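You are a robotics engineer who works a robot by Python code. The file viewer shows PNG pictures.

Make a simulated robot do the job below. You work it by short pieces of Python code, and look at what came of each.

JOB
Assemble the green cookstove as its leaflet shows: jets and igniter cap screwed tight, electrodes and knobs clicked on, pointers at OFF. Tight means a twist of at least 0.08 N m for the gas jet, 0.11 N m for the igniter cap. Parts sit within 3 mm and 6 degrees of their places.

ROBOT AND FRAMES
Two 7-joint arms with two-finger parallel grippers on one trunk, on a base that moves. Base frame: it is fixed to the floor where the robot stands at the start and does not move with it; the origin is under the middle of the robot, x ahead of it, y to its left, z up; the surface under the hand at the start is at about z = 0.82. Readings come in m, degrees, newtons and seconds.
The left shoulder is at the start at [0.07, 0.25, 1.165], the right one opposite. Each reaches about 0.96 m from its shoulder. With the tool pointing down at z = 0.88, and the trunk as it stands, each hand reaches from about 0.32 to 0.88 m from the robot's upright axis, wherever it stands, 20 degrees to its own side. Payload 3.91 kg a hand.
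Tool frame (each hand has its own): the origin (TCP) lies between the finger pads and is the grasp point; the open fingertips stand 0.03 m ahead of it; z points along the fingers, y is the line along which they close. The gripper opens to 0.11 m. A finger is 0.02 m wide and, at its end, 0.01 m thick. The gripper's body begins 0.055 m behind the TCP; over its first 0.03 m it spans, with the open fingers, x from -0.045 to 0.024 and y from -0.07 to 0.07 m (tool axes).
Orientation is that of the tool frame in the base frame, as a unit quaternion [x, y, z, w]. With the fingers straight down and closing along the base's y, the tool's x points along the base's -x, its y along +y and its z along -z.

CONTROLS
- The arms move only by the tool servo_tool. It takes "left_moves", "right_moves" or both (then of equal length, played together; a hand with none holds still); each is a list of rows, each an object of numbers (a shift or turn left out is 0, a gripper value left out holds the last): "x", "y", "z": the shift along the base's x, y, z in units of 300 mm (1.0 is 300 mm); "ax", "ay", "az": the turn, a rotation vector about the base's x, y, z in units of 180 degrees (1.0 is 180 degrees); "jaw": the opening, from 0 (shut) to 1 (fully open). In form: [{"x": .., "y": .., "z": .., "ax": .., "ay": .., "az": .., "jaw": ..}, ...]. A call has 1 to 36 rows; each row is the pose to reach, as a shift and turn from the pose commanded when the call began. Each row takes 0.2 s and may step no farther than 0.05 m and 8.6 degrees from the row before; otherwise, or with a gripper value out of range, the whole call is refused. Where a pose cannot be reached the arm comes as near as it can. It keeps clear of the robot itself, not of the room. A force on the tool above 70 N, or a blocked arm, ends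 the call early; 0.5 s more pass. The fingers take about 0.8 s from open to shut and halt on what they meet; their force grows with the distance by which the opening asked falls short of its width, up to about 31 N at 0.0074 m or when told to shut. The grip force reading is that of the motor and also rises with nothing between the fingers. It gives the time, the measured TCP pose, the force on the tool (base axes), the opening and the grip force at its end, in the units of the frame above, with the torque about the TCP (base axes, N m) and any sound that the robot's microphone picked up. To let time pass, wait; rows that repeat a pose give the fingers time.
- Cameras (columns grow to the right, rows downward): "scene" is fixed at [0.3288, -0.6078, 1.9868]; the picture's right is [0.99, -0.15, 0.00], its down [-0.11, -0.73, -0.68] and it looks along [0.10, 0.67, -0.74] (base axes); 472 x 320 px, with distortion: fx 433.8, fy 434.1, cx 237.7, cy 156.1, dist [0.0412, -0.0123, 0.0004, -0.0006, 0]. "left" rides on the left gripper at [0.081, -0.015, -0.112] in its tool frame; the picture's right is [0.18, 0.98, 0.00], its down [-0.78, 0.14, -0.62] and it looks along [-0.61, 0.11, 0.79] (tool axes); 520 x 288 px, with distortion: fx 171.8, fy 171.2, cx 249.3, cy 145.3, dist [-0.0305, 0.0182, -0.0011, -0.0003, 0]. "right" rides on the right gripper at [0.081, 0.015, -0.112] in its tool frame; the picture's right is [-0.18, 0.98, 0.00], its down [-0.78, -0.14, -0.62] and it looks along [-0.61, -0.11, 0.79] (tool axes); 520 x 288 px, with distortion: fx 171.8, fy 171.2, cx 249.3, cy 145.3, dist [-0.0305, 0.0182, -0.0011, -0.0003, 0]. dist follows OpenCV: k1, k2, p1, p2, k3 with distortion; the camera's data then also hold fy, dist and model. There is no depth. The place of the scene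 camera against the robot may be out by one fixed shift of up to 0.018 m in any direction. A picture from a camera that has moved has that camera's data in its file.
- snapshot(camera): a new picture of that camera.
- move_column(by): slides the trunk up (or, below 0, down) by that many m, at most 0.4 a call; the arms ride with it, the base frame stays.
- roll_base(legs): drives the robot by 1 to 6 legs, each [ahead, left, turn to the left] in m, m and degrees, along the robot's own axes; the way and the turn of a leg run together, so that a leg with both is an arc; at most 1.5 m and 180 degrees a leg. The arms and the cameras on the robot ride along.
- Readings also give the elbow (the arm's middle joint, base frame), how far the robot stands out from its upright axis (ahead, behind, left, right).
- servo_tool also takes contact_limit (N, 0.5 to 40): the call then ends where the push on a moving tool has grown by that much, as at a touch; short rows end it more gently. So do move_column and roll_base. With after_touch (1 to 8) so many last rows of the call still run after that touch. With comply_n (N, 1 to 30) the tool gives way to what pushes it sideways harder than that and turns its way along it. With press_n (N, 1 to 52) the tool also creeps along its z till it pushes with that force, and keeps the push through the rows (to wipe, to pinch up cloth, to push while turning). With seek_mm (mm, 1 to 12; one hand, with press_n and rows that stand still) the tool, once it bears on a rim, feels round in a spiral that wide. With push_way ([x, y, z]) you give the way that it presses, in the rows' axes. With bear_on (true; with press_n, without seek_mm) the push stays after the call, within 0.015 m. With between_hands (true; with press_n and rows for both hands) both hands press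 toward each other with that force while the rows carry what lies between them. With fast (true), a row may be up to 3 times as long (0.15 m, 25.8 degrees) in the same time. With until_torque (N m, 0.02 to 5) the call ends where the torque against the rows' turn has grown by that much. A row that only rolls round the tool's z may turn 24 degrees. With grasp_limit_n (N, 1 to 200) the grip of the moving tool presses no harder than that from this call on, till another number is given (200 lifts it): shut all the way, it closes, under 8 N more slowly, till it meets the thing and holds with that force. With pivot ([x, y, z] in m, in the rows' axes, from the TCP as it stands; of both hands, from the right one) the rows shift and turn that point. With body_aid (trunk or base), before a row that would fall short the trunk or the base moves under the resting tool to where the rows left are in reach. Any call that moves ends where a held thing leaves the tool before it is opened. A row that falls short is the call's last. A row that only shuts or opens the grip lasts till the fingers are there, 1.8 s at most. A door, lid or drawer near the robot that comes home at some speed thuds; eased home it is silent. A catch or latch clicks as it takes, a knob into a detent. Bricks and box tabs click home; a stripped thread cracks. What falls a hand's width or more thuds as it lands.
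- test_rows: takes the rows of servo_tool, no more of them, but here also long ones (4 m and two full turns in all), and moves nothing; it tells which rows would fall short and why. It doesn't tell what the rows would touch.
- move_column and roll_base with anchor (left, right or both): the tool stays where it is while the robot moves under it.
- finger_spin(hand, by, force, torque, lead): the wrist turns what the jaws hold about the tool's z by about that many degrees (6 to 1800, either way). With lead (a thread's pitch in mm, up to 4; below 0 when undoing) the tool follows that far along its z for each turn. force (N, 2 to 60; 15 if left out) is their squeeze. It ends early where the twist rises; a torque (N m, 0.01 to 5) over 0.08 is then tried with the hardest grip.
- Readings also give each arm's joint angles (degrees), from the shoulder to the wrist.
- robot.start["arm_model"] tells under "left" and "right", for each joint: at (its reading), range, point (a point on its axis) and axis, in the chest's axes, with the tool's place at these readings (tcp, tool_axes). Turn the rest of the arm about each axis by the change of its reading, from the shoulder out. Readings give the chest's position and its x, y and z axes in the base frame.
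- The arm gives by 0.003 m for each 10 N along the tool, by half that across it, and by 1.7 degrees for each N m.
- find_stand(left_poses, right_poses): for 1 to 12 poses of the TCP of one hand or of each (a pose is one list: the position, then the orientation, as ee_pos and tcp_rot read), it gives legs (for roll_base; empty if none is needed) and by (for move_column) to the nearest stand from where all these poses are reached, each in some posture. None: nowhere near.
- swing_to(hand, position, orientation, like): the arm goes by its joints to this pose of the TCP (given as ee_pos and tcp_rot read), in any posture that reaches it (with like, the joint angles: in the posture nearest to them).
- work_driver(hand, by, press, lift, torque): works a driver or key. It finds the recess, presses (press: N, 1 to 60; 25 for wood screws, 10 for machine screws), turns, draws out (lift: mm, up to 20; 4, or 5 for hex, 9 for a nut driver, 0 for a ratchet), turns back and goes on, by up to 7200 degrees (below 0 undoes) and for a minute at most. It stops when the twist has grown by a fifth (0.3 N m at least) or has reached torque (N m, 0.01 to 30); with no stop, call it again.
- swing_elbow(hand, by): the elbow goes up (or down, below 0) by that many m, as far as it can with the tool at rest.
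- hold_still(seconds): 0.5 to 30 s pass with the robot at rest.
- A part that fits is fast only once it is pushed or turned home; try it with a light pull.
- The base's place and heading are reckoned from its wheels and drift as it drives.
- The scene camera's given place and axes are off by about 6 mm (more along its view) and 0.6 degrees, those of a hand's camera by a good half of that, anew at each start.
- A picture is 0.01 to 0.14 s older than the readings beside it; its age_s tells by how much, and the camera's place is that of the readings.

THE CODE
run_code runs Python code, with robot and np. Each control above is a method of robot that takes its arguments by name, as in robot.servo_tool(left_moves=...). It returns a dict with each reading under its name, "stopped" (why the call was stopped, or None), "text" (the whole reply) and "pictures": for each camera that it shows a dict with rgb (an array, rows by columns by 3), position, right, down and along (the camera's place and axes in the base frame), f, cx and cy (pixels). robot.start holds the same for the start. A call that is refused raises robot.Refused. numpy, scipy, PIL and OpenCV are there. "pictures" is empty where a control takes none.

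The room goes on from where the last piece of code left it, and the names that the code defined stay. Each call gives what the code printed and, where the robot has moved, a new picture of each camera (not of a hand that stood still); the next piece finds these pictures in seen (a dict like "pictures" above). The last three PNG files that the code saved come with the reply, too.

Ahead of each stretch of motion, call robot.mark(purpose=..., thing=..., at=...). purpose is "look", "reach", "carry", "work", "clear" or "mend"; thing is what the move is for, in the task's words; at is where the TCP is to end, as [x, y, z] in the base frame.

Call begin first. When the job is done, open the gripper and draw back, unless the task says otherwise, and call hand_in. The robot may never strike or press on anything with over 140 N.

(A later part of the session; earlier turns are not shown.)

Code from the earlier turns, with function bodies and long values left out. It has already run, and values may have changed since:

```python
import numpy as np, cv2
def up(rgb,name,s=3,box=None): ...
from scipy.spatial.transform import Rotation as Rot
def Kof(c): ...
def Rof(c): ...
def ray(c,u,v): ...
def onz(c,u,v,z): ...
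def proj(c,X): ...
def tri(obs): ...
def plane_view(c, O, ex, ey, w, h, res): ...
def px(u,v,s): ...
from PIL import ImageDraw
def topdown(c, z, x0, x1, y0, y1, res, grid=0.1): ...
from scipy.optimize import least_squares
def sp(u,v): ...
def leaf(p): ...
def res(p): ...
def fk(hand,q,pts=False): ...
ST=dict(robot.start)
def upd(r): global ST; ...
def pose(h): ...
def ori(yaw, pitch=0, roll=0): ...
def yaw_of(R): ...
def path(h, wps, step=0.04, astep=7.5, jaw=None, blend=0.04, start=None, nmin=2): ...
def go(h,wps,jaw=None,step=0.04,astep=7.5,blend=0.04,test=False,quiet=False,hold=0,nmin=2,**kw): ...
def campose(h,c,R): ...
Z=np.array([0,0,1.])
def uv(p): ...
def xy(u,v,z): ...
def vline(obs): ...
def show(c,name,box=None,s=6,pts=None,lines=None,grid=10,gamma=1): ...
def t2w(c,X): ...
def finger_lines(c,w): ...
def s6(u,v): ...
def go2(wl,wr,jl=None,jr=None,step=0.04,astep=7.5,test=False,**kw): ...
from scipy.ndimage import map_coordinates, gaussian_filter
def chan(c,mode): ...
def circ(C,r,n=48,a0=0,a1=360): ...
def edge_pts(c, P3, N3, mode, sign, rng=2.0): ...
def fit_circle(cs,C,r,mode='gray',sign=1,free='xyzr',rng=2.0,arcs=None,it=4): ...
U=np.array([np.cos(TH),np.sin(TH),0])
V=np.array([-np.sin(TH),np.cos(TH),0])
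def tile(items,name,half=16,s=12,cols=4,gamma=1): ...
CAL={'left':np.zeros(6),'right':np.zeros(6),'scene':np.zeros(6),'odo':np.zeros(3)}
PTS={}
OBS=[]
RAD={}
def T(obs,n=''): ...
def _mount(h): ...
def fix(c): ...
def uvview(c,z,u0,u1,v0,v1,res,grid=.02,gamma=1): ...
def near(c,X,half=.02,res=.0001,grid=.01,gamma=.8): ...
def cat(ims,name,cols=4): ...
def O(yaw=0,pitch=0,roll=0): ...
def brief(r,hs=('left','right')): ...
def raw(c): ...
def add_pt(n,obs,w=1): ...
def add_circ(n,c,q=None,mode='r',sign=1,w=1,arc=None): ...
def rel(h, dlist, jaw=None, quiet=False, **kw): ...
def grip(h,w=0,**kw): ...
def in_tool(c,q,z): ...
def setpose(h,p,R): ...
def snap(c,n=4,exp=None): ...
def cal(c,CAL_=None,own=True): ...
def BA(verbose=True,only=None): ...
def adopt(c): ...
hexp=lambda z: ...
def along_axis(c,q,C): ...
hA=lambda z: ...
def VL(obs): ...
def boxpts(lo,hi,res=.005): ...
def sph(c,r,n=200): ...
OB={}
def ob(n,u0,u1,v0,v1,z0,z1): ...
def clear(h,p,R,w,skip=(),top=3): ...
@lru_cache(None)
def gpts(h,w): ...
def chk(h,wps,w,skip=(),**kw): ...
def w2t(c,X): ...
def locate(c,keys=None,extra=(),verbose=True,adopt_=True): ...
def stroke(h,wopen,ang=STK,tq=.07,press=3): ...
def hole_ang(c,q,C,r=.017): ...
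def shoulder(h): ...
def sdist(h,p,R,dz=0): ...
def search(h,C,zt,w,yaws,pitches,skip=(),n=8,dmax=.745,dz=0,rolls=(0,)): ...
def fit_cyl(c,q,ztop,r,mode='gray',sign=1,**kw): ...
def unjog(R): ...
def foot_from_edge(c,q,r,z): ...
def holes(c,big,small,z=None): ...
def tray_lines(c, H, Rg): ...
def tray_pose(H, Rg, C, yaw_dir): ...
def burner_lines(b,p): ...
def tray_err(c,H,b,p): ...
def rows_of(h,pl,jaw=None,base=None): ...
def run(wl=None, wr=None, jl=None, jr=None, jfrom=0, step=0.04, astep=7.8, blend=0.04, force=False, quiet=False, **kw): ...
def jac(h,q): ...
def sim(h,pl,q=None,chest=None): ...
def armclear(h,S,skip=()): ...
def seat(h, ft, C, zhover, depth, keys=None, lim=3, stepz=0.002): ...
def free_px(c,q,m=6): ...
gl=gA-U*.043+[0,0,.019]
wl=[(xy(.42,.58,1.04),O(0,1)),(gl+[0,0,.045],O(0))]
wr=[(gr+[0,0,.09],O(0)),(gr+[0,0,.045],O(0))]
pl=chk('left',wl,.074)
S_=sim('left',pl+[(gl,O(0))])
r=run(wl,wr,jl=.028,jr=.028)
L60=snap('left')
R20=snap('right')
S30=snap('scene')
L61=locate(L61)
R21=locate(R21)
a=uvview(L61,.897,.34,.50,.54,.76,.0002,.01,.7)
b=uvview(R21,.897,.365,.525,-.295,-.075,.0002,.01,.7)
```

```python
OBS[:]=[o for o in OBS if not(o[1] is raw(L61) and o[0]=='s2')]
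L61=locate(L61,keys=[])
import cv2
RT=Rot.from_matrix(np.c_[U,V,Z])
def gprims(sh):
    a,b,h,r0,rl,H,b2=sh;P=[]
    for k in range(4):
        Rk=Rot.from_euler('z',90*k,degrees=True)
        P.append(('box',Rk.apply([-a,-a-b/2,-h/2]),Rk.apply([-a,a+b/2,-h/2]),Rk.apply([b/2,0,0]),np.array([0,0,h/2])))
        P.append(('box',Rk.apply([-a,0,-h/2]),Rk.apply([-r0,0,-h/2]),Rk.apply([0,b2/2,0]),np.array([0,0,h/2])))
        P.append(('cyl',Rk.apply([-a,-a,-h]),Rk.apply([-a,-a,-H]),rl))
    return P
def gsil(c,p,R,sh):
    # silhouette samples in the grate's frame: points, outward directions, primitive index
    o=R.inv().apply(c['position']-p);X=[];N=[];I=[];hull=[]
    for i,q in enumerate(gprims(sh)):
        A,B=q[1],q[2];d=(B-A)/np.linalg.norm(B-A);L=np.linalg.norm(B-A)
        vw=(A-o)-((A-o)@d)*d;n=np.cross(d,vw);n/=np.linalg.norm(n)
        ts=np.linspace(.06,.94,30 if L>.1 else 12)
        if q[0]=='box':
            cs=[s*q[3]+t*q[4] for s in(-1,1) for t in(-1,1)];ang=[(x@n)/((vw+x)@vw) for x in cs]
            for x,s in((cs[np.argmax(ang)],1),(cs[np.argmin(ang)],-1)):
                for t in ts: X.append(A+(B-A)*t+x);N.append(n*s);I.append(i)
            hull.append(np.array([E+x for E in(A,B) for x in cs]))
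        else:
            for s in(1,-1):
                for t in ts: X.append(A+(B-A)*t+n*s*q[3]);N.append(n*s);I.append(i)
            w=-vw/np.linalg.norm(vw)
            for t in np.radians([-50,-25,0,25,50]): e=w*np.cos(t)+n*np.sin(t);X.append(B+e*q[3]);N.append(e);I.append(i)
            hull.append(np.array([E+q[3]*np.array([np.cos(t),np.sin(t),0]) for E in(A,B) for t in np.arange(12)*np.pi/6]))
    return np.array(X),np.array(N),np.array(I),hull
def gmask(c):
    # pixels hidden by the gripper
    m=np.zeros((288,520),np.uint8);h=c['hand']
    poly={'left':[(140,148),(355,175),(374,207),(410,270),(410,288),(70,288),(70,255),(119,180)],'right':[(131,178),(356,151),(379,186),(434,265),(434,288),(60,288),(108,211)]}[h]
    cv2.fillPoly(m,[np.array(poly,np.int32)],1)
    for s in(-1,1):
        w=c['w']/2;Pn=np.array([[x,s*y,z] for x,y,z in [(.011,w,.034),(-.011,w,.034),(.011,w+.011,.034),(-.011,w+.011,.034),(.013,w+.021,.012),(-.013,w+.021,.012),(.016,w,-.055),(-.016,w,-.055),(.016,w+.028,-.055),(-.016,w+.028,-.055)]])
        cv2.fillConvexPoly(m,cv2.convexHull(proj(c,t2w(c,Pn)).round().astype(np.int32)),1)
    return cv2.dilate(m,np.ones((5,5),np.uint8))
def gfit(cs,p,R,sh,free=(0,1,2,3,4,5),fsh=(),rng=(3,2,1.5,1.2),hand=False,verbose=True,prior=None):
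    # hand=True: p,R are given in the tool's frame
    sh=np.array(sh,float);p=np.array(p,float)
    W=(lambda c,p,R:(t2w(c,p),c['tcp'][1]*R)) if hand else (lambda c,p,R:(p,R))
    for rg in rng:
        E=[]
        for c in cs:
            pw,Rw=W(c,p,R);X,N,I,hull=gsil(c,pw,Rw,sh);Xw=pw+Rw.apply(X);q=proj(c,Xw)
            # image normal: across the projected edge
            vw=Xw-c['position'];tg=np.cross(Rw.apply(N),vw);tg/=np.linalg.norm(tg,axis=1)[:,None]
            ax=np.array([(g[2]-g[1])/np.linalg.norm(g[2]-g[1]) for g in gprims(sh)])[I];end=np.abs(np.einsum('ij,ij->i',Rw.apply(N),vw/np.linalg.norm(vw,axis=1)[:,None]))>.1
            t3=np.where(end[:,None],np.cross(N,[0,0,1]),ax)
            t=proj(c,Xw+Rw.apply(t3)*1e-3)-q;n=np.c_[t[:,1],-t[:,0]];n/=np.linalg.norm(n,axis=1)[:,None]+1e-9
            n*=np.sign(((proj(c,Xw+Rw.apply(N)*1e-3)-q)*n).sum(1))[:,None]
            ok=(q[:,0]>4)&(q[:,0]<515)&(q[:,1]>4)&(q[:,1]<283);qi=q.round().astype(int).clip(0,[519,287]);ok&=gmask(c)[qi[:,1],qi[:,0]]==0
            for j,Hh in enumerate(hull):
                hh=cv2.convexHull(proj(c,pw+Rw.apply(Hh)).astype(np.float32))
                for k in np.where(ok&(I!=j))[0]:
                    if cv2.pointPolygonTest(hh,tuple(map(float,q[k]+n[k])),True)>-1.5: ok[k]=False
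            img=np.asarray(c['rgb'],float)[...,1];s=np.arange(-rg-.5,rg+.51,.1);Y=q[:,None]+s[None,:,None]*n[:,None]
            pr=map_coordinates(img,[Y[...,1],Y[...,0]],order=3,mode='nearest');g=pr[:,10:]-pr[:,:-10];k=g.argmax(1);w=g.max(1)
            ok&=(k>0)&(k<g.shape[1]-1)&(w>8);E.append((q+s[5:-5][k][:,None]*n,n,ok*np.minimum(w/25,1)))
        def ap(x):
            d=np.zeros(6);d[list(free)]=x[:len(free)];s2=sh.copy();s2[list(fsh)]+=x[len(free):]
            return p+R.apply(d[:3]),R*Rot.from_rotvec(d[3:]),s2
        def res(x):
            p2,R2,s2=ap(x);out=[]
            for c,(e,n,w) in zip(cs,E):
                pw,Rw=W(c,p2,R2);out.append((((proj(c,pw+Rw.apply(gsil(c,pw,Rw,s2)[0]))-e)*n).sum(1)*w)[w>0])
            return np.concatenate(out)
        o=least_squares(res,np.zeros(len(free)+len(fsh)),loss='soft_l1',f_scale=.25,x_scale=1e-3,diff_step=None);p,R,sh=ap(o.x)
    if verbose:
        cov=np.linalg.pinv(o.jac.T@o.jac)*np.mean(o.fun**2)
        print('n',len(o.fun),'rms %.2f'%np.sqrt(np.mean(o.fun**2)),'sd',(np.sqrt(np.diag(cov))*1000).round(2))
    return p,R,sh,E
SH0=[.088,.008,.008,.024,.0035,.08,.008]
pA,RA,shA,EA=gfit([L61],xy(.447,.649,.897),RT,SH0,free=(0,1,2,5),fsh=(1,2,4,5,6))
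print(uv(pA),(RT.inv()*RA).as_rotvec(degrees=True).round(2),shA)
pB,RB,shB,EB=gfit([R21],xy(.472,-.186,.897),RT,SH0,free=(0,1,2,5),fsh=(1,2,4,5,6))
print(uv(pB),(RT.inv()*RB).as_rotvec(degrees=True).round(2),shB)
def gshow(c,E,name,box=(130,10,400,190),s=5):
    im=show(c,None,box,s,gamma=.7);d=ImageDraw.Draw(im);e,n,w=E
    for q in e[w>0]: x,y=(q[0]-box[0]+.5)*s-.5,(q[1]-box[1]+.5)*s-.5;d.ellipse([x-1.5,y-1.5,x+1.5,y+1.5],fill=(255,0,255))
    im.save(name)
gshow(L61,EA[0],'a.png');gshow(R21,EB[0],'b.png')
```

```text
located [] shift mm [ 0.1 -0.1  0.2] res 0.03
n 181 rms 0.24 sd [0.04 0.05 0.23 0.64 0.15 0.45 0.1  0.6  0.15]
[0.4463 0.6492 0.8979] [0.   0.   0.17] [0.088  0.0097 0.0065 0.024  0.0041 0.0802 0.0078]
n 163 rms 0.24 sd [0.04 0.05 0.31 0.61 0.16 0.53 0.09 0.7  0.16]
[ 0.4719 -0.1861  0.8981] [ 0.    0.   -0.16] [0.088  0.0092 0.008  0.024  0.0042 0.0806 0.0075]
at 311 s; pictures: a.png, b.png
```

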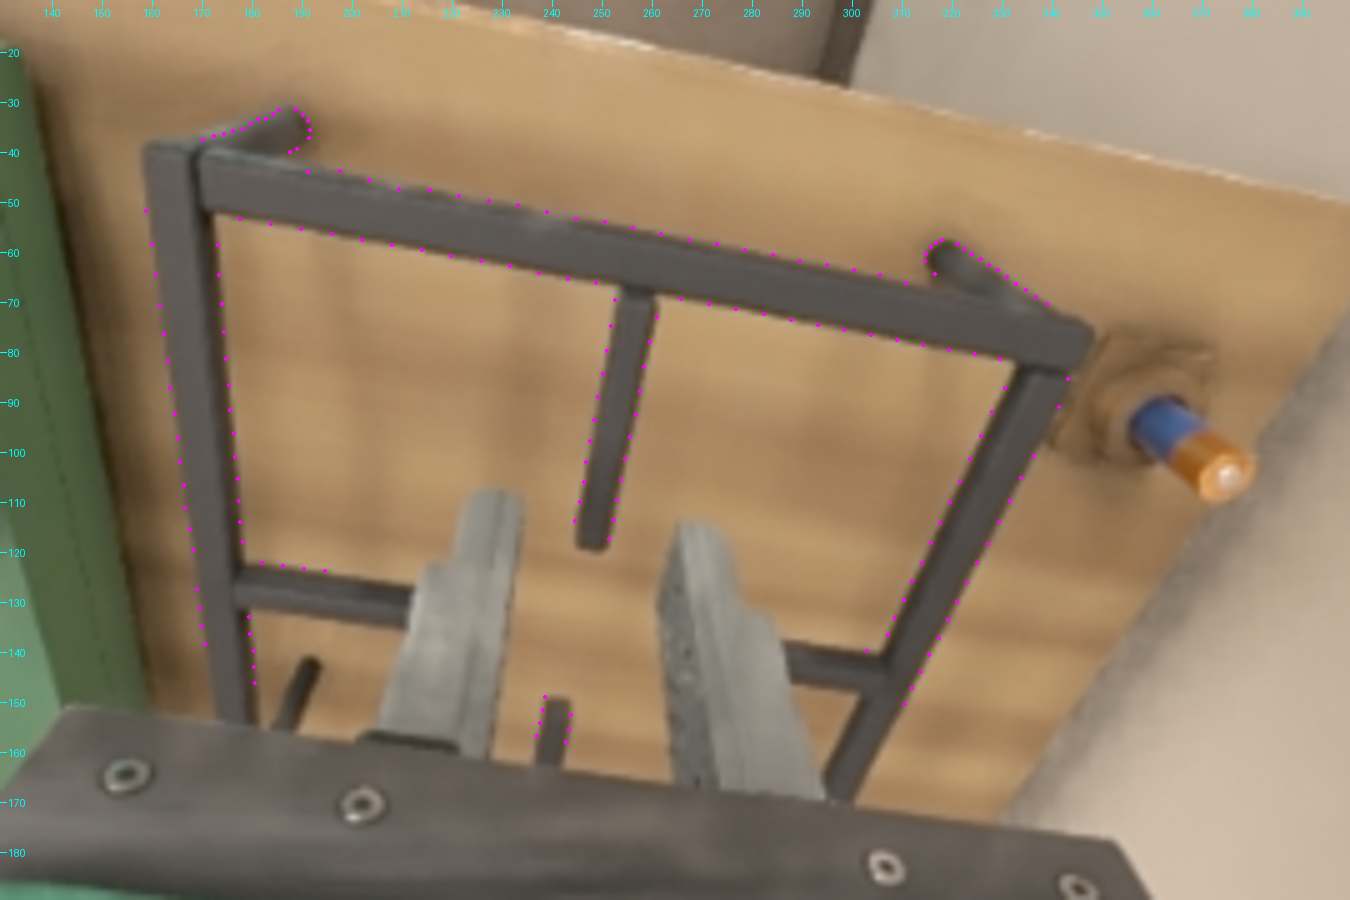

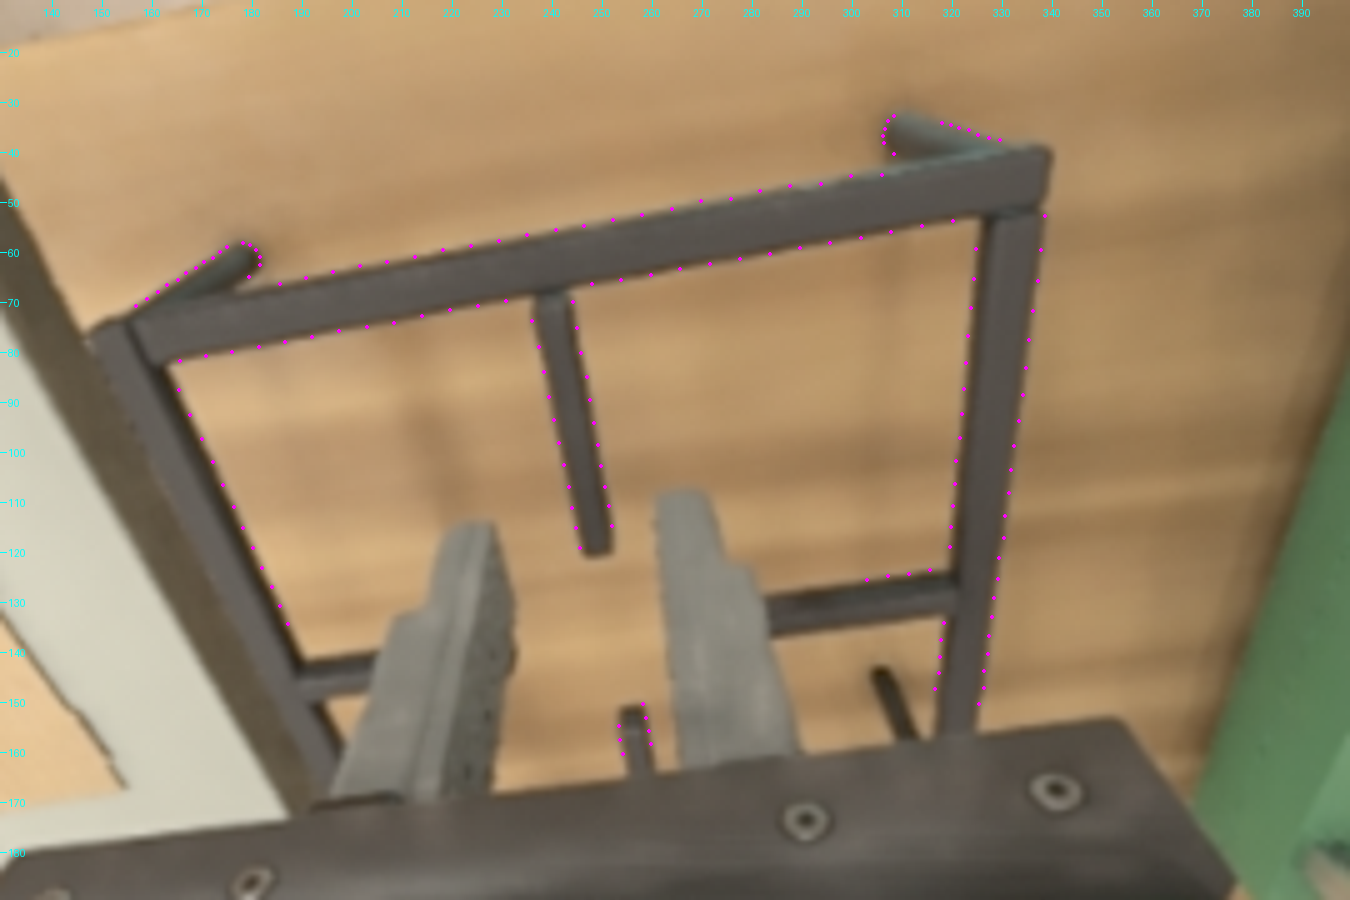

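```python
SH=[.088,.0095,.0078,.024,.0041,.0805,.0077]
gl=xy(.4463-.041,.6491,.917);gr=xy(.4719-.041,-.186,.917)
robot.mark(purpose='reach',thing='grates',at=[float(x) for x in gl])
r=run([(gl,O(.17))],[(gr,O(-.16))],step=.02)
L62=snap('left');R22=snap('right')
for c,p in((L62,pA),(R22,pB)):
    p2,R2,_,E=gfit([c],p,RT,SH,free=(0,1,2,3,4,5),rng=(4,3,2,1.2));print(uv(p2),(RT.inv()*R2).as_rotvec(degrees=True).round(2),'in tool',w2t(c,p2).round(4),(O(0).inv()*c['tcp'][1]).as_rotvec(degrees=True).round(2))
    gshow(c,E[0],'a.png' if c is L62 else 'b.png',box=(90,10,430,200),s=4)
```

```text
t 311.8 stopped: None
left uvz [0.4056 0.6475 0.917 ] yaw 0.3 z [-0.001  0.004 -1.   ] F [-0.1  0.4 -0.6] T [-0.02 -0.    0.03] w 0.028 0.1 
   q [56.0, 96.0, -97.8, 120.7, 68.7, -53.2, 31.8] elb [0.145 0.783 1.336] out 0.72
right uvz [ 0.4308 -0.1848  0.9161] yaw 0.0 z [ 0.001  0.004 -1.   ] F [0.8 0.3 0.5] T [-0.02 -0.04  0.03] w 0.0285 0.1 
   q [66.5, 72.4, -108.1, 132.3, -124.8, 66.5, -111.4] elb [ 0.295 -0.491  1.264] out 0.72
  > left joints allow a turn about the tool's z of: [200.0, -140.0]
  > right joints allow a turn about the tool's z of: [290.0, -60.0]
n 144 rms 0.28 sd [0.04 0.07 0.14 1.41 1.78 0.79]
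[0.4462 0.6491 0.8982] [-0.29 -0.15  0.18] in tool [-0.0405  0.0006  0.0186] [-0.24  0.1  -0.23]
n 159 rms 0.36 sd [0.05 0.07 0.18 1.58 1.65 0.75]
[ 0.4715 -0.1858  0.898 ] [ 0.39 -0.06 -0.05] in tool [-0.0402 -0.001   0.0189] [-0.13 -0.01 -0.03]
at 312 s; pictures: scene, right, left, a.png, b.png
```

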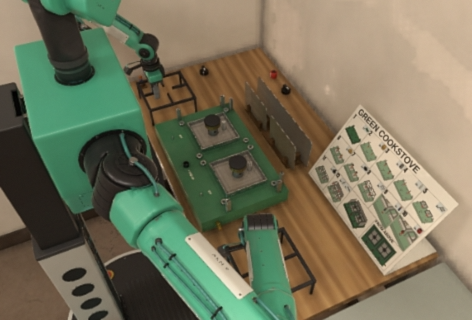

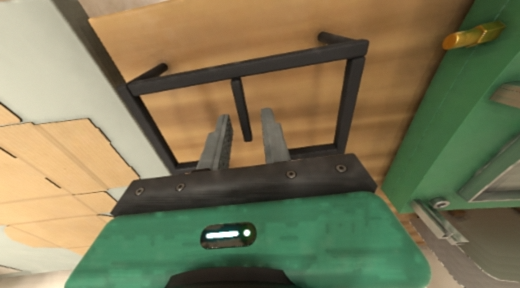

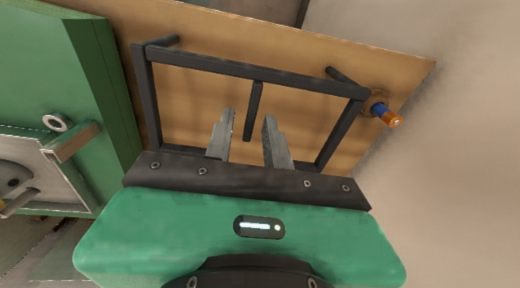

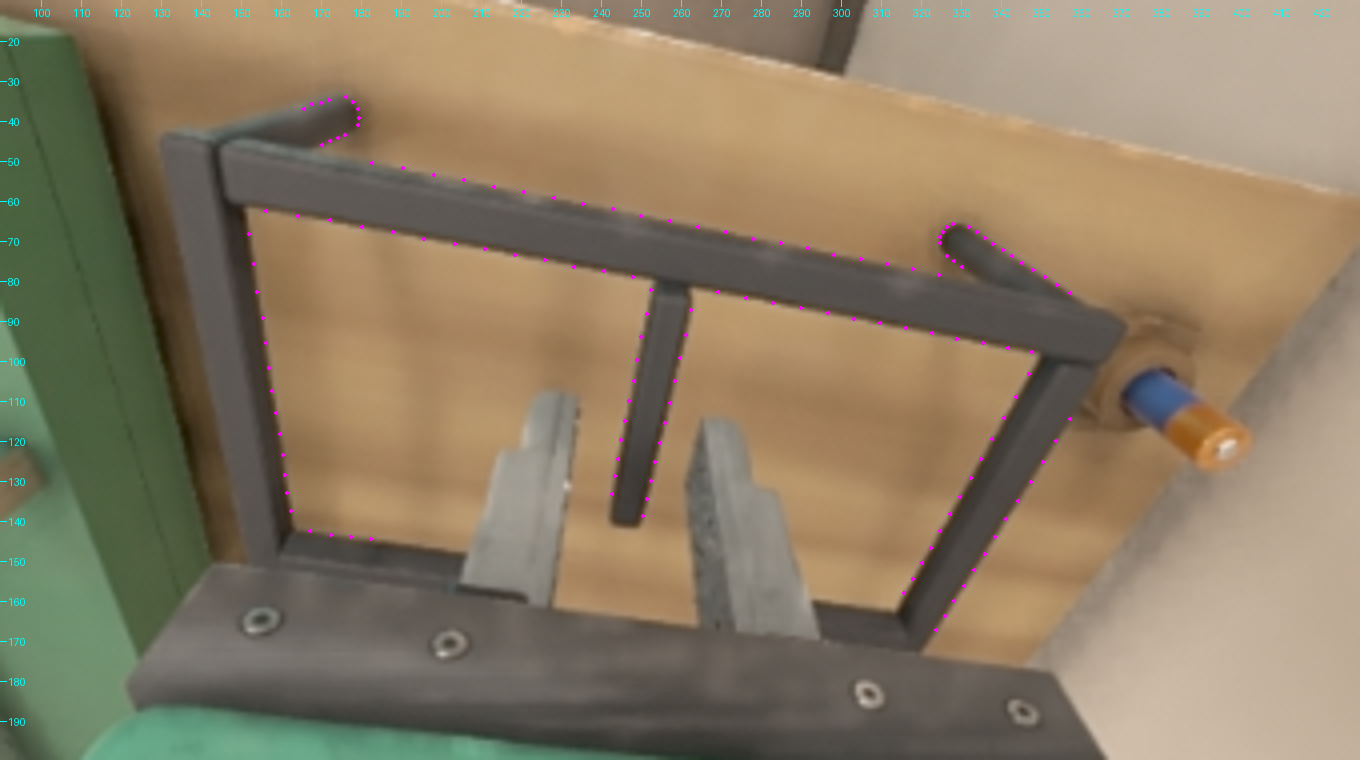

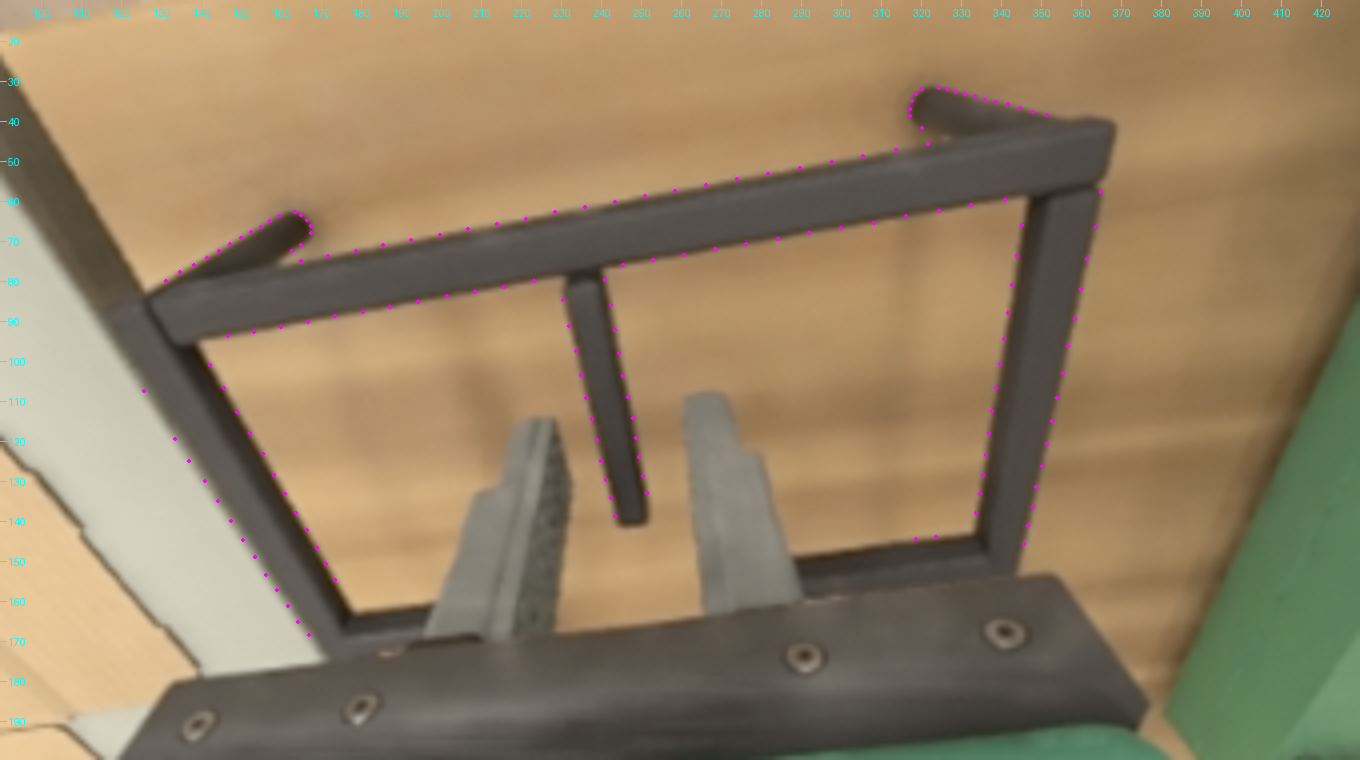

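```python
r=upd(robot.servo_tool(left_moves=[dict(jaw=0)],right_moves=[dict(jaw=0)],grasp_limit_n=200));brief(r)
L63=snap('left');R23=snap('right');GH={}
def ghand(c,p=None,R=None,name=None,rng=(4,3,2,1.2)):
    h=c['hand']
    if p is None: p,R=GH[h]
    p2,R2,_,E=gfit([c],p,R,SH,hand=True,rng=rng);GH[h]=(p2,R2)
    print(h,'in tool',p2.round(4),'world',uv(t2w(c,p2)),'tilt',(RT.inv()*c['tcp'][1]*R2).as_rotvec(degrees=True).round(2),'rel',(RT.inv()*O(0)*R2).as_rotvec(degrees=True).round(2))
    if name: gshow(c,E[0],name,box=(90,10,430,200),s=4)
    return p2,R2
for c,p in((L63,pA),(R23,pB)): ghand(c,w2t(c,p),c['tcp'][1].inv()*RT)
GH0=dict(GH)
robot.mark(purpose='carry',thing='grates',at=[float(x) for x in xy(.4913,.372,1.0)])
r=run([(pose('left')[0]+[0,0,.02],None)],[(pose('right')[0]+[0,0,.02],None)],step=.012)
L64=snap('left');R24=snap('right')
ghand(L64,name='a.png');ghand(R24,name='b.png')
```

```text
t 312.8 stopped: None
left uvz [0.4052 0.6475 0.9171] yaw 0.3 z [-0.004  0.003 -1.   ] F [-0.3 -0.2  0.9] T [0.04 0.03 0.04] w 0.0079 31.0 
   q [56.0, 96.0, -97.8, 120.7, 68.8, -53.3, 31.7] elb [0.145 0.783 1.336] out 0.72
right uvz [ 0.4321 -0.1843  0.9181] yaw -0.1 z [ 0.001 -0.006 -1.   ] F [1.3 0.4 2.3] T [ 0.08 -0.02 -0.02] w 0.0079 30.9 
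   q [66.5, 72.3, -108.1, 132.5, -125.3, 67.0, -110.9] elb [ 0.296 -0.492  1.264] out 0.72
  > left joints allow a turn about the tool's z of: [200.0, -140.0]
  > right joints allow a turn about the tool's z of: [290.0, -60.0]
n 135 rms 0.29 sd [0.04 0.09 0.14 1.74 1.78 0.81]
left in tool [-0.0408  0.0003  0.0185] world [0.4461 0.6488 0.8983] tilt [-0.33 -0.25  0.26] rel [-0.49 -0.45  0.03]
n 157 rms 0.41 sd [0.06 0.11 0.21 2.03 1.99 0.92]
right in tool [-0.0406 -0.0007  0.0195] world [ 0.4725 -0.1855  0.8984] tilt [ 0.28 -0.02 -0.01] rel [0.62 0.09 0.04]
t 314.7 stopped: None
left uvz [0.4059 0.6493 0.9374] yaw 0.3 z [-0.004  0.003 -1.   ] F [ 0.4  0.3 -7. ] T [0.01 0.28 0.  ] w 0.0079 30.6 
   q [56.8, 98.0, -95.8, 122.5, 70.6, -55.6, 30.5] elb [0.135 0.785 1.345] out 0.719
right uvz [ 0.4309 -0.1837  0.9372] yaw 0.0 z [ 0.003 -0.008 -1.   ] F [ 0.4 -0.4 -7.4] T [-0.02  0.26 -0.02] w 0.0079 30.9 
   q [67.9, 73.7, -106.8, 134.6, -123.2, 69.0, -111.5] elb [ 0.288 -0.495  1.27 ] out 0.719
  > left joints allow a turn about the tool's z of: [200.0, -140.0]
  > right joints allow a turn about the tool's z of: [290.0, -60.0]
n 147 rms 0.42 sd [0.06 0.13 0.2  2.5  2.36 1.14]
left in tool [-0.0408  0.0003  0.0184] world [0.4465 0.6495 0.9185] tilt [-0.26 -0.02  0.28] rel [-0.4  -0.28  0.02]
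n 149 rms 0.30 sd [0.04 0.09 0.13 1.6  1.62 0.76]
right in tool [-0.0408 -0.0006  0.0206] world [ 0.4718 -0.185   0.917 ] tilt [0.25 0.4  0.13] rel [0.64 0.48 0.14]
at 315 s; pictures: scene, right, left, a.png, b.png
```

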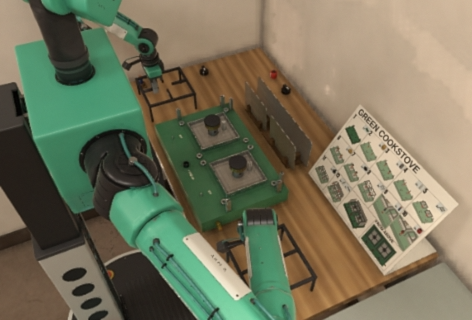

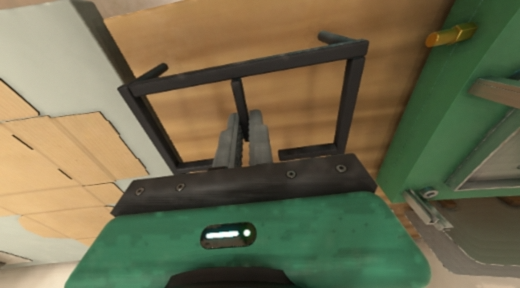

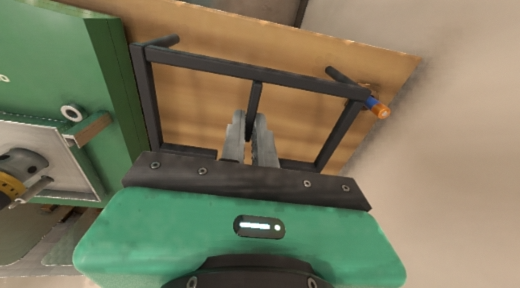

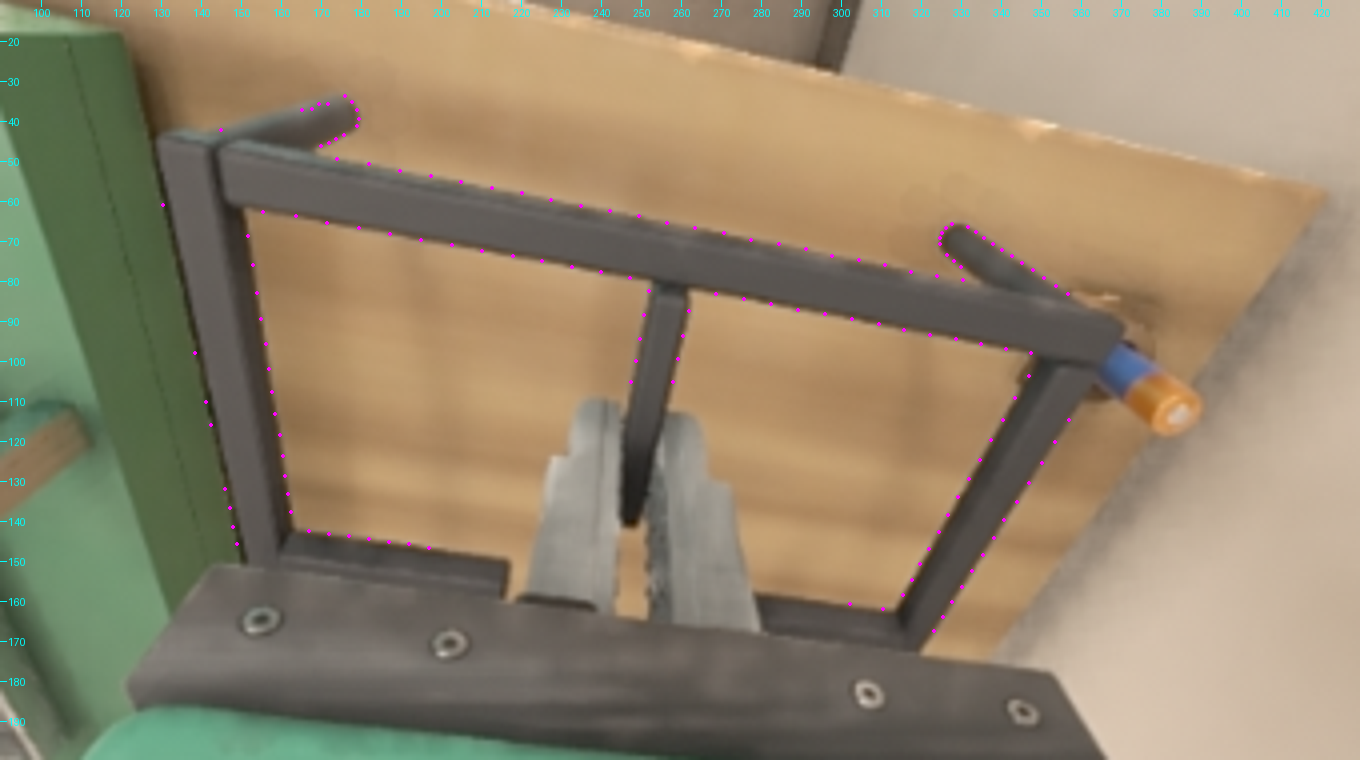

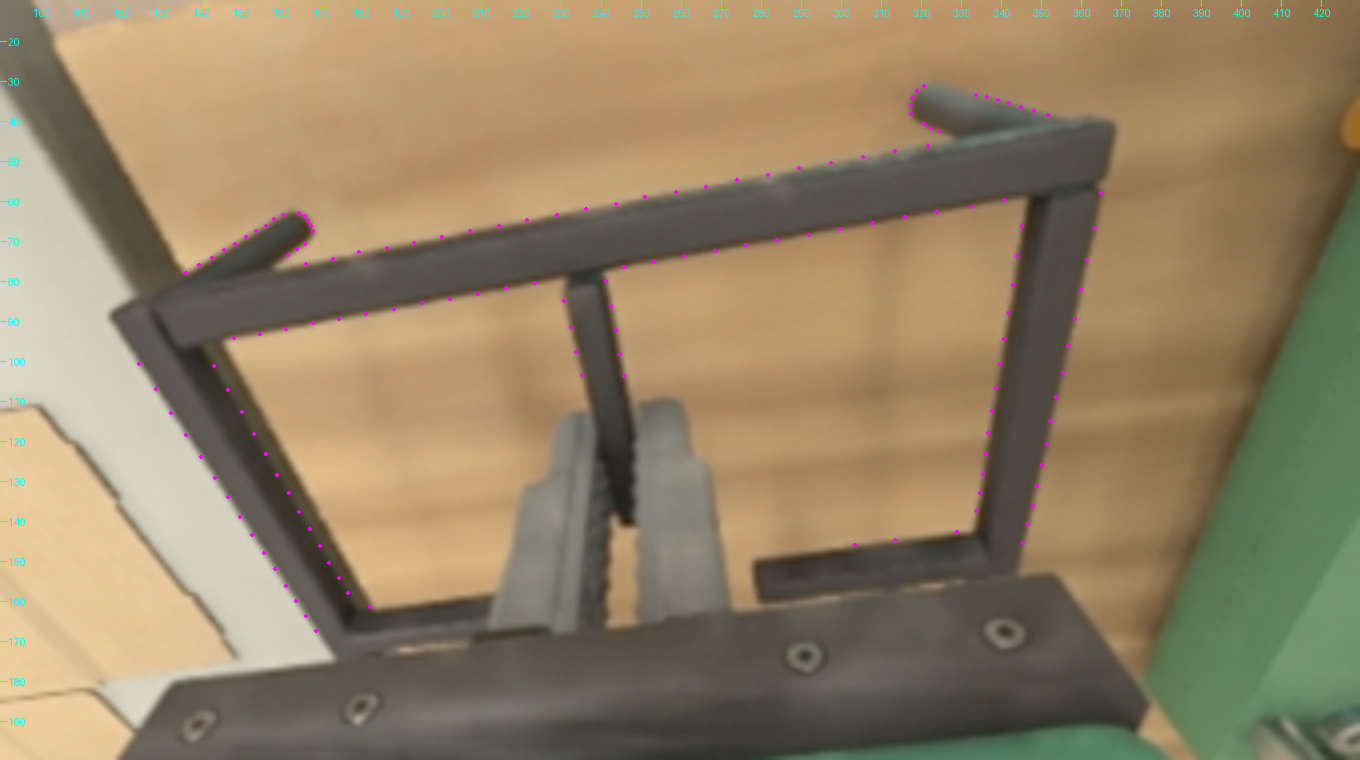

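```python
wl=[(xy(.41,.645,1.0),O(.1)),(xy(.44,.61,1.052),O(.1)),(xy(.4916,.372,1.052),O(0)),(xy(.4916,.372,1.0),O(0))]
wr=[(xy(.445,-.18,.99),O(0)),(xy(.475,-.12,1.054),O(0)),(xy(.4922,.1602,1.054),O(0)),(xy(.4922,.1602,1.002),O(0))]
for h,w in(('left',wl),('right',wr)):
    pl=path(h,w,.028,blend=.025);print(h,len(pl),min(sdist(h,p,R) for p,R in pl));S=sim(h,pl);print(armclear(h,S),uv(S[-1][1][3]),S[-1][0].round())
    m=9
    for p,R in pl:
        for a in(-1,1):
            for b in(-1,1):
                X=uv(p)+[.0408+a*.088,b*.088,-.1]
                for n,(lo,hi) in OB.items():
                    if n.startswith('grate'):continue
                    d=np.linalg.norm(np.maximum(np.maximum(lo-X,X-hi),0))
                    if d<m:m=d;nm=(n,X.round(3))
    print(m,nm)
n=max(len(path(h,w,.028,blend=.025)) for h,w in(('left',wl),('right',wr)))
print(robot.test_rows(left_moves=rows_of('left',path('left',wl,.028,blend=.025,nmin=n)),right_moves=rows_of('right',path('right',wr,.028,blend=.025,nmin=n)))['text'])
```

```text
left 17 0.3289755148934148
[(0.01, 'elbow', 'wallL', 6), (0.01, 'elbow', 'wallL', 7)] [0.3613 0.7167 1.2291] [ 63.  59. -85. 131.  68. -85.  72.]
0.014599999999999946 ('pBL', array([0.62 , 0.46 , 0.912]))
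right 19 0.317703430545812
[(0.205, 'fore', 'headR', 18), (0.207, 'fore', 'grateB', 0)] [ 0.5436 -0.205   1.2275] [  76.   15.  -98.  115. -107.   85.  -79.]
0.013999999999999901 ('pBR', array([0.621, 0.072, 0.914]))
every row is in reach
at 315 s; pictures: scene
```

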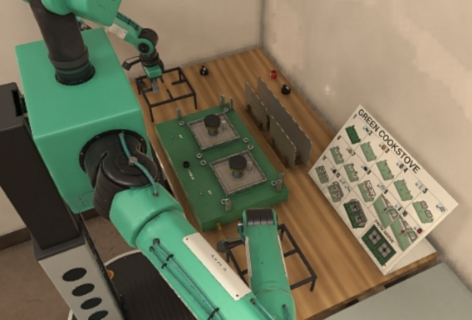

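```python
robot.mark(purpose='carry',thing='grates',at=[float(x) for x in xy(.4916,.372,1.0)])
r=run(wl,wr,step=.028,blend=.025)
L65=snap('left');R25=snap('right')
ghand(L65,name='a.png');ghand(R25,name='b.png')
```

```text
t 319.8 stopped: None
left uvz [0.4916 0.3715 1.0004] yaw -0.1 z [ 0.001 -0.006 -1.   ] F [ 0.3  0.3 -6.9] T [-0.    0.29  0.  ] w 0.0079 31.2 
   q [63.4, 59.5, -85.4, 132.7, 67.3, -85.4, 73.3] elb [0.361 0.718 1.23 ] out 0.656
right uvz [0.4903 0.16   1.0011] yaw -0.1 z [-0.004  0.001 -1.   ] F [-0.  -0.8 -7.6] T [0.01 0.29 0.03] w 0.0079 30.4 
   q [76.1, 15.9, -98.2, 116.1, -107.4, 85.2, -77.8] elb [ 0.545 -0.207  1.229] out 0.656
  > left joints allow a turn about the tool's z of: [250.0, -100.0]
  > right joints allow a turn about the tool's z of: [260.0, -90.0]
n 148 rms 0.33 sd [0.06 0.11 0.13 2.03 1.84 0.95]
left in tool [-0.0408  0.0003  0.0208] world [0.5323 0.3721 0.9796] tilt [-0.64  2.09 -0.16] rel [-0.38  2.17 -0.05]
n 128 rms 0.34 sd [0.06 0.11 0.16 1.88 2.28 1.07]
right in tool [-0.0408 -0.0008  0.0214] world [0.5317 0.1593 0.9799] tilt [0.87 1.75 0.07] rel [0.75 1.54 0.17]
at 320 s; pictures: scene, right, left, a.png, b.png
```

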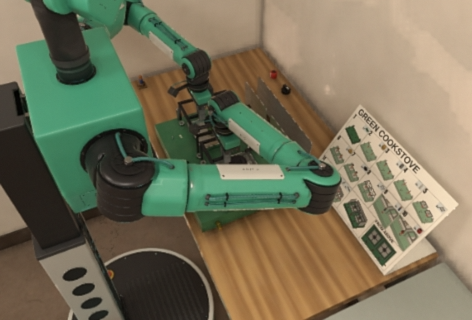

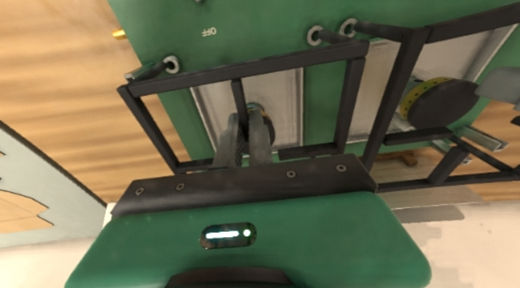

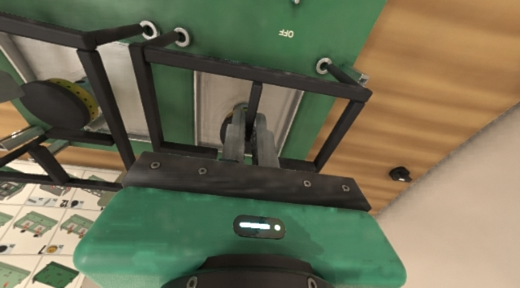

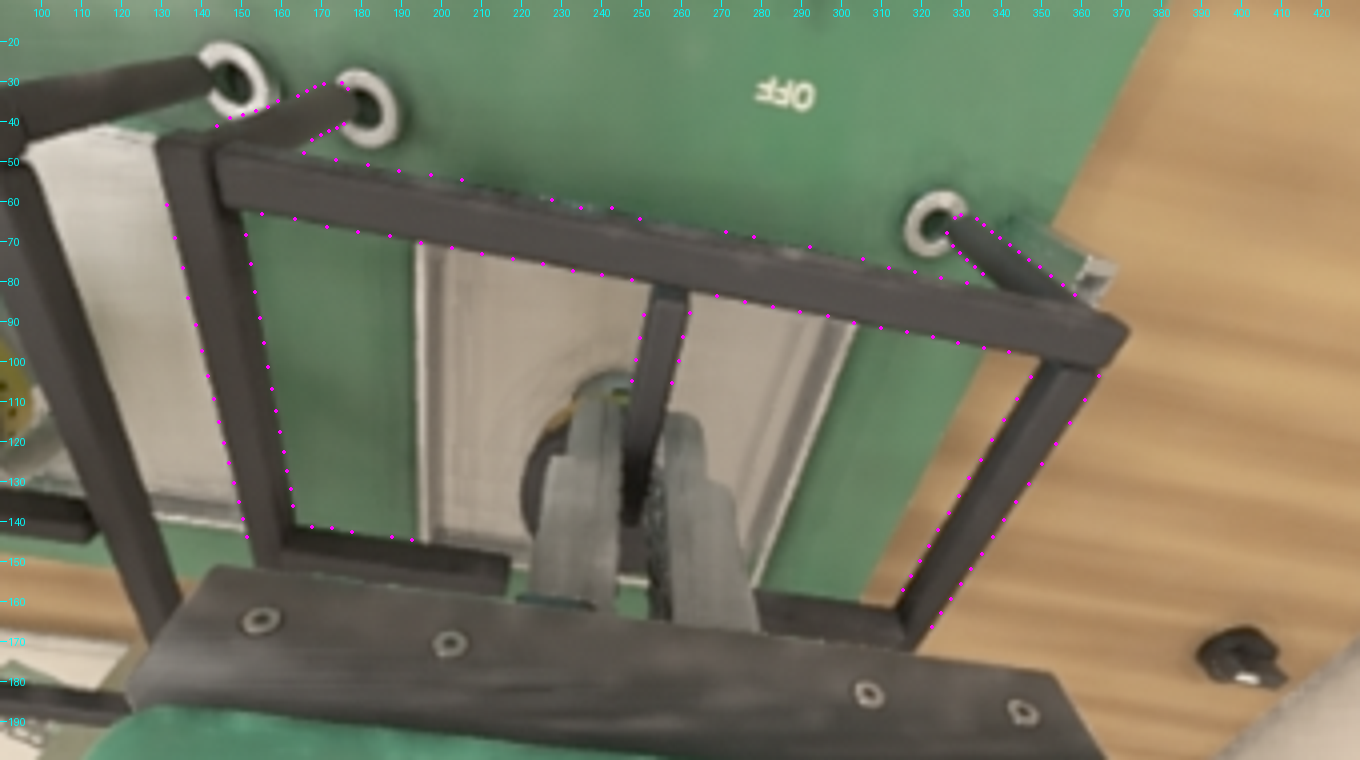

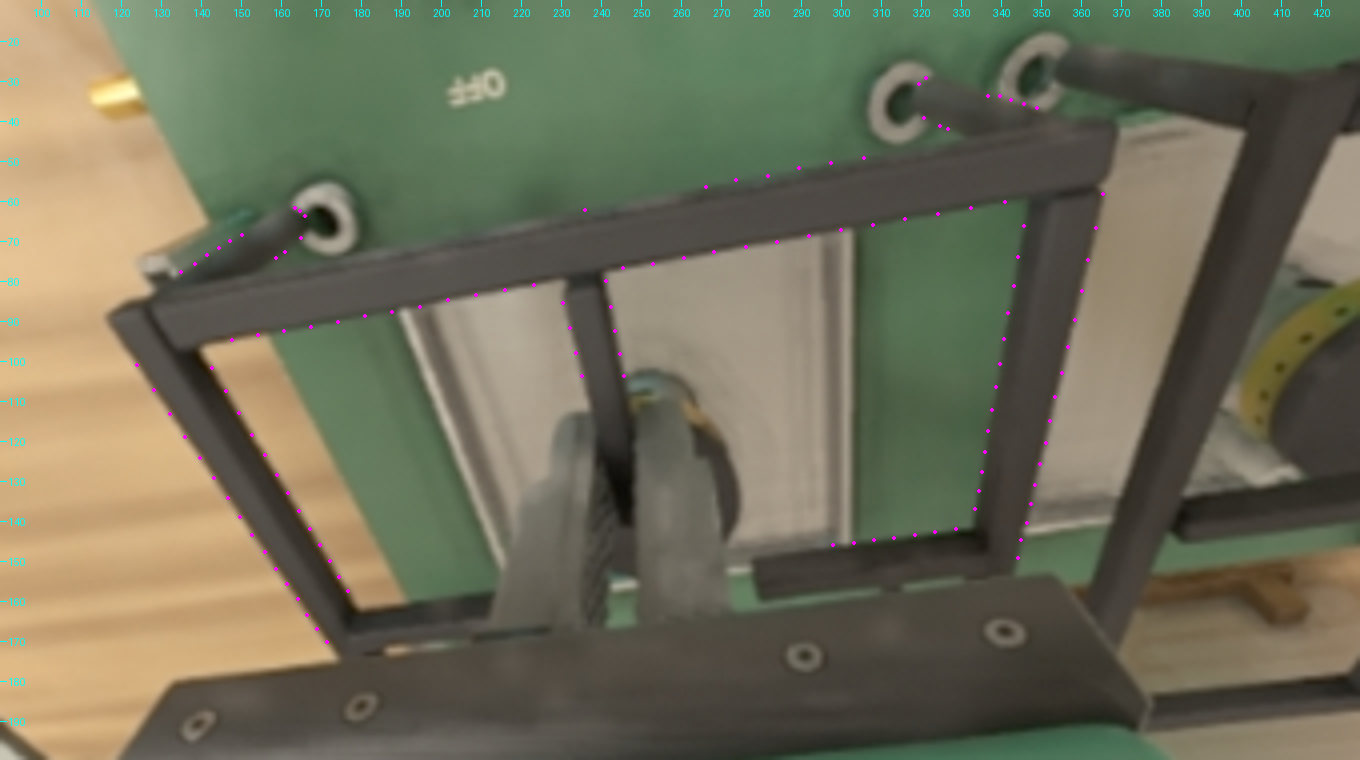

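```python
print(RAD)
def loc2(c,keys,verbose=True):
    # hand pose from socket rings that are partly hidden (dark or masked edge points are left out)
    c0=raw(c);x=np.array(CAL.get(id(c0),np.zeros(6)))
    for rg in(3,2,1.5):
        K=dict(CAL);K[id(c0)]=x;cc=cal(c,K);E=[]
        for k in keys:
            P3=circ(PTS[k],RAD[k],48);e,n,w=edge_pts(cc,P3,(P3-PTS[k])/RAD[k],'r',1,rg)
            ins=map_coordinates(chan(cc,'r'),[(e-1.3*n)[:,1],(e-1.3*n)[:,0]],order=1);ok=(w>.45*np.percentile(w,85))&(ins>.8*np.percentile(ins,85));E.append((P3,e,n,ok))
        def res(y):
            K[id(c0)]=y;c2=cal(c,K)
            return np.r_[np.concatenate([((proj(c2,P3)-e)*n).sum(1)[ok] for P3,e,n,ok in E])/.6,y/np.r_[[.0007]*3,[.0014]*3]]
        o=least_squares(res,x,x_scale=1e-3,loss='soft_l1',f_scale=1);x=o.x
    CAL[id(c0)]=x
    if verbose: print('loc2',[int(e[3].sum()) for e in E],'shift',(uv(x[:3])*1000).round(1),'rot',np.degrees(uv(x[3:])).round(2),'rms %.2f'%(.6*np.sqrt(np.mean(o.fun[:-6]**2))))
    return adopt(c)
def feet(c):
    p,R=GH[c['hand']];return np.array([t2w(c,p+R.apply([a*.088,b*.088,-SH[5]])) for a,b in((1,1),(1,-1),(-1,1),(-1,-1))])
SKG=dict(left=['s1','s2','s5','s6'],right=['s3','s4','s7','s8'])
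L65=loc2(L65,['s5','s6','s7']);R25=loc2(R25,['s6','s7','s8'])
for c in(L65,R25):
    ghand(c);print(np.array([uv(f-PTS[k]) for f,k in zip(feet(c),SKG[c['hand']])])*1000)
def lines_g(c):
    return [circ(f,.0041,24) for f in feet(c)]+[circ(PTS[k],RAD[k],24) for k in SKG[c['hand']]]
tile([(c,PTS[k],dict(lines=lines_g(c))) for c,k in((L65,'s6'),(L65,'s5'),(R25,'s8'),(R25,'s7'))],'a.png',half=16,s=12,gamma=.6)
tile([(c,PTS[k]) for c,k in((L65,'s6'),(L65,'s5'),(R25,'s8'),(R25,'s7'))],'b.png',half=16,s=12,gamma=.6)
```

```text
{'s1': 0.0096, 's2': 0.0096, 's3': 0.0096, 's4': 0.0096, 'bL': 0.0127, 'bR': 0.0127, 'hA': 0.019, 'hB': 0.019, 'ha': 0.0073, 'capA': 0.0302, 's5': 0.0096, 's6': 0.0096, 's7': 0.0096, 's8': 0.0096, 'bat': 0.0082, 'hb': 0.0073}
loc2 [25, 35, 35] shift [-0.1  0.3  0.6] rot [-0.02  0.01  0.01] rms 0.36
loc2 [25, 36, 35] shift [ 0.4 -0.5  1. ] rot [-0.   -0.   -0.15] rms 0.22
n 148 rms 0.33 sd [0.06 0.11 0.14 2.05 1.87 0.96]
left in tool [-0.0408  0.0003  0.0208] world [0.5322 0.3724 0.9802] tilt [-0.65  2.09 -0.14] rel [-0.38  2.17 -0.05]
[[-2.8393 -0.823  10.3973]
 [-3.3611 -0.9142 12.2703]
 [-2.6676  0.0589 16.7605]
 [-3.7544  0.0791 18.7337]]
n 127 rms 0.32 sd [0.06 0.1  0.15 1.76 2.11 1.  ]
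right in tool [-0.0408 -0.0008  0.0214] world [0.5321 0.1587 0.9809] tilt [ 0.85  1.77 -0.07] rel [0.73 1.57 0.17]
[[-2.81   -0.4076 13.808 ]
 [-3.5388 -0.2666 11.4122]
 [-3.192   0.505  19.3049]
 [-3.8244  0.0589 16.6233]]
at 320 s; pictures: a.png, b.png
```

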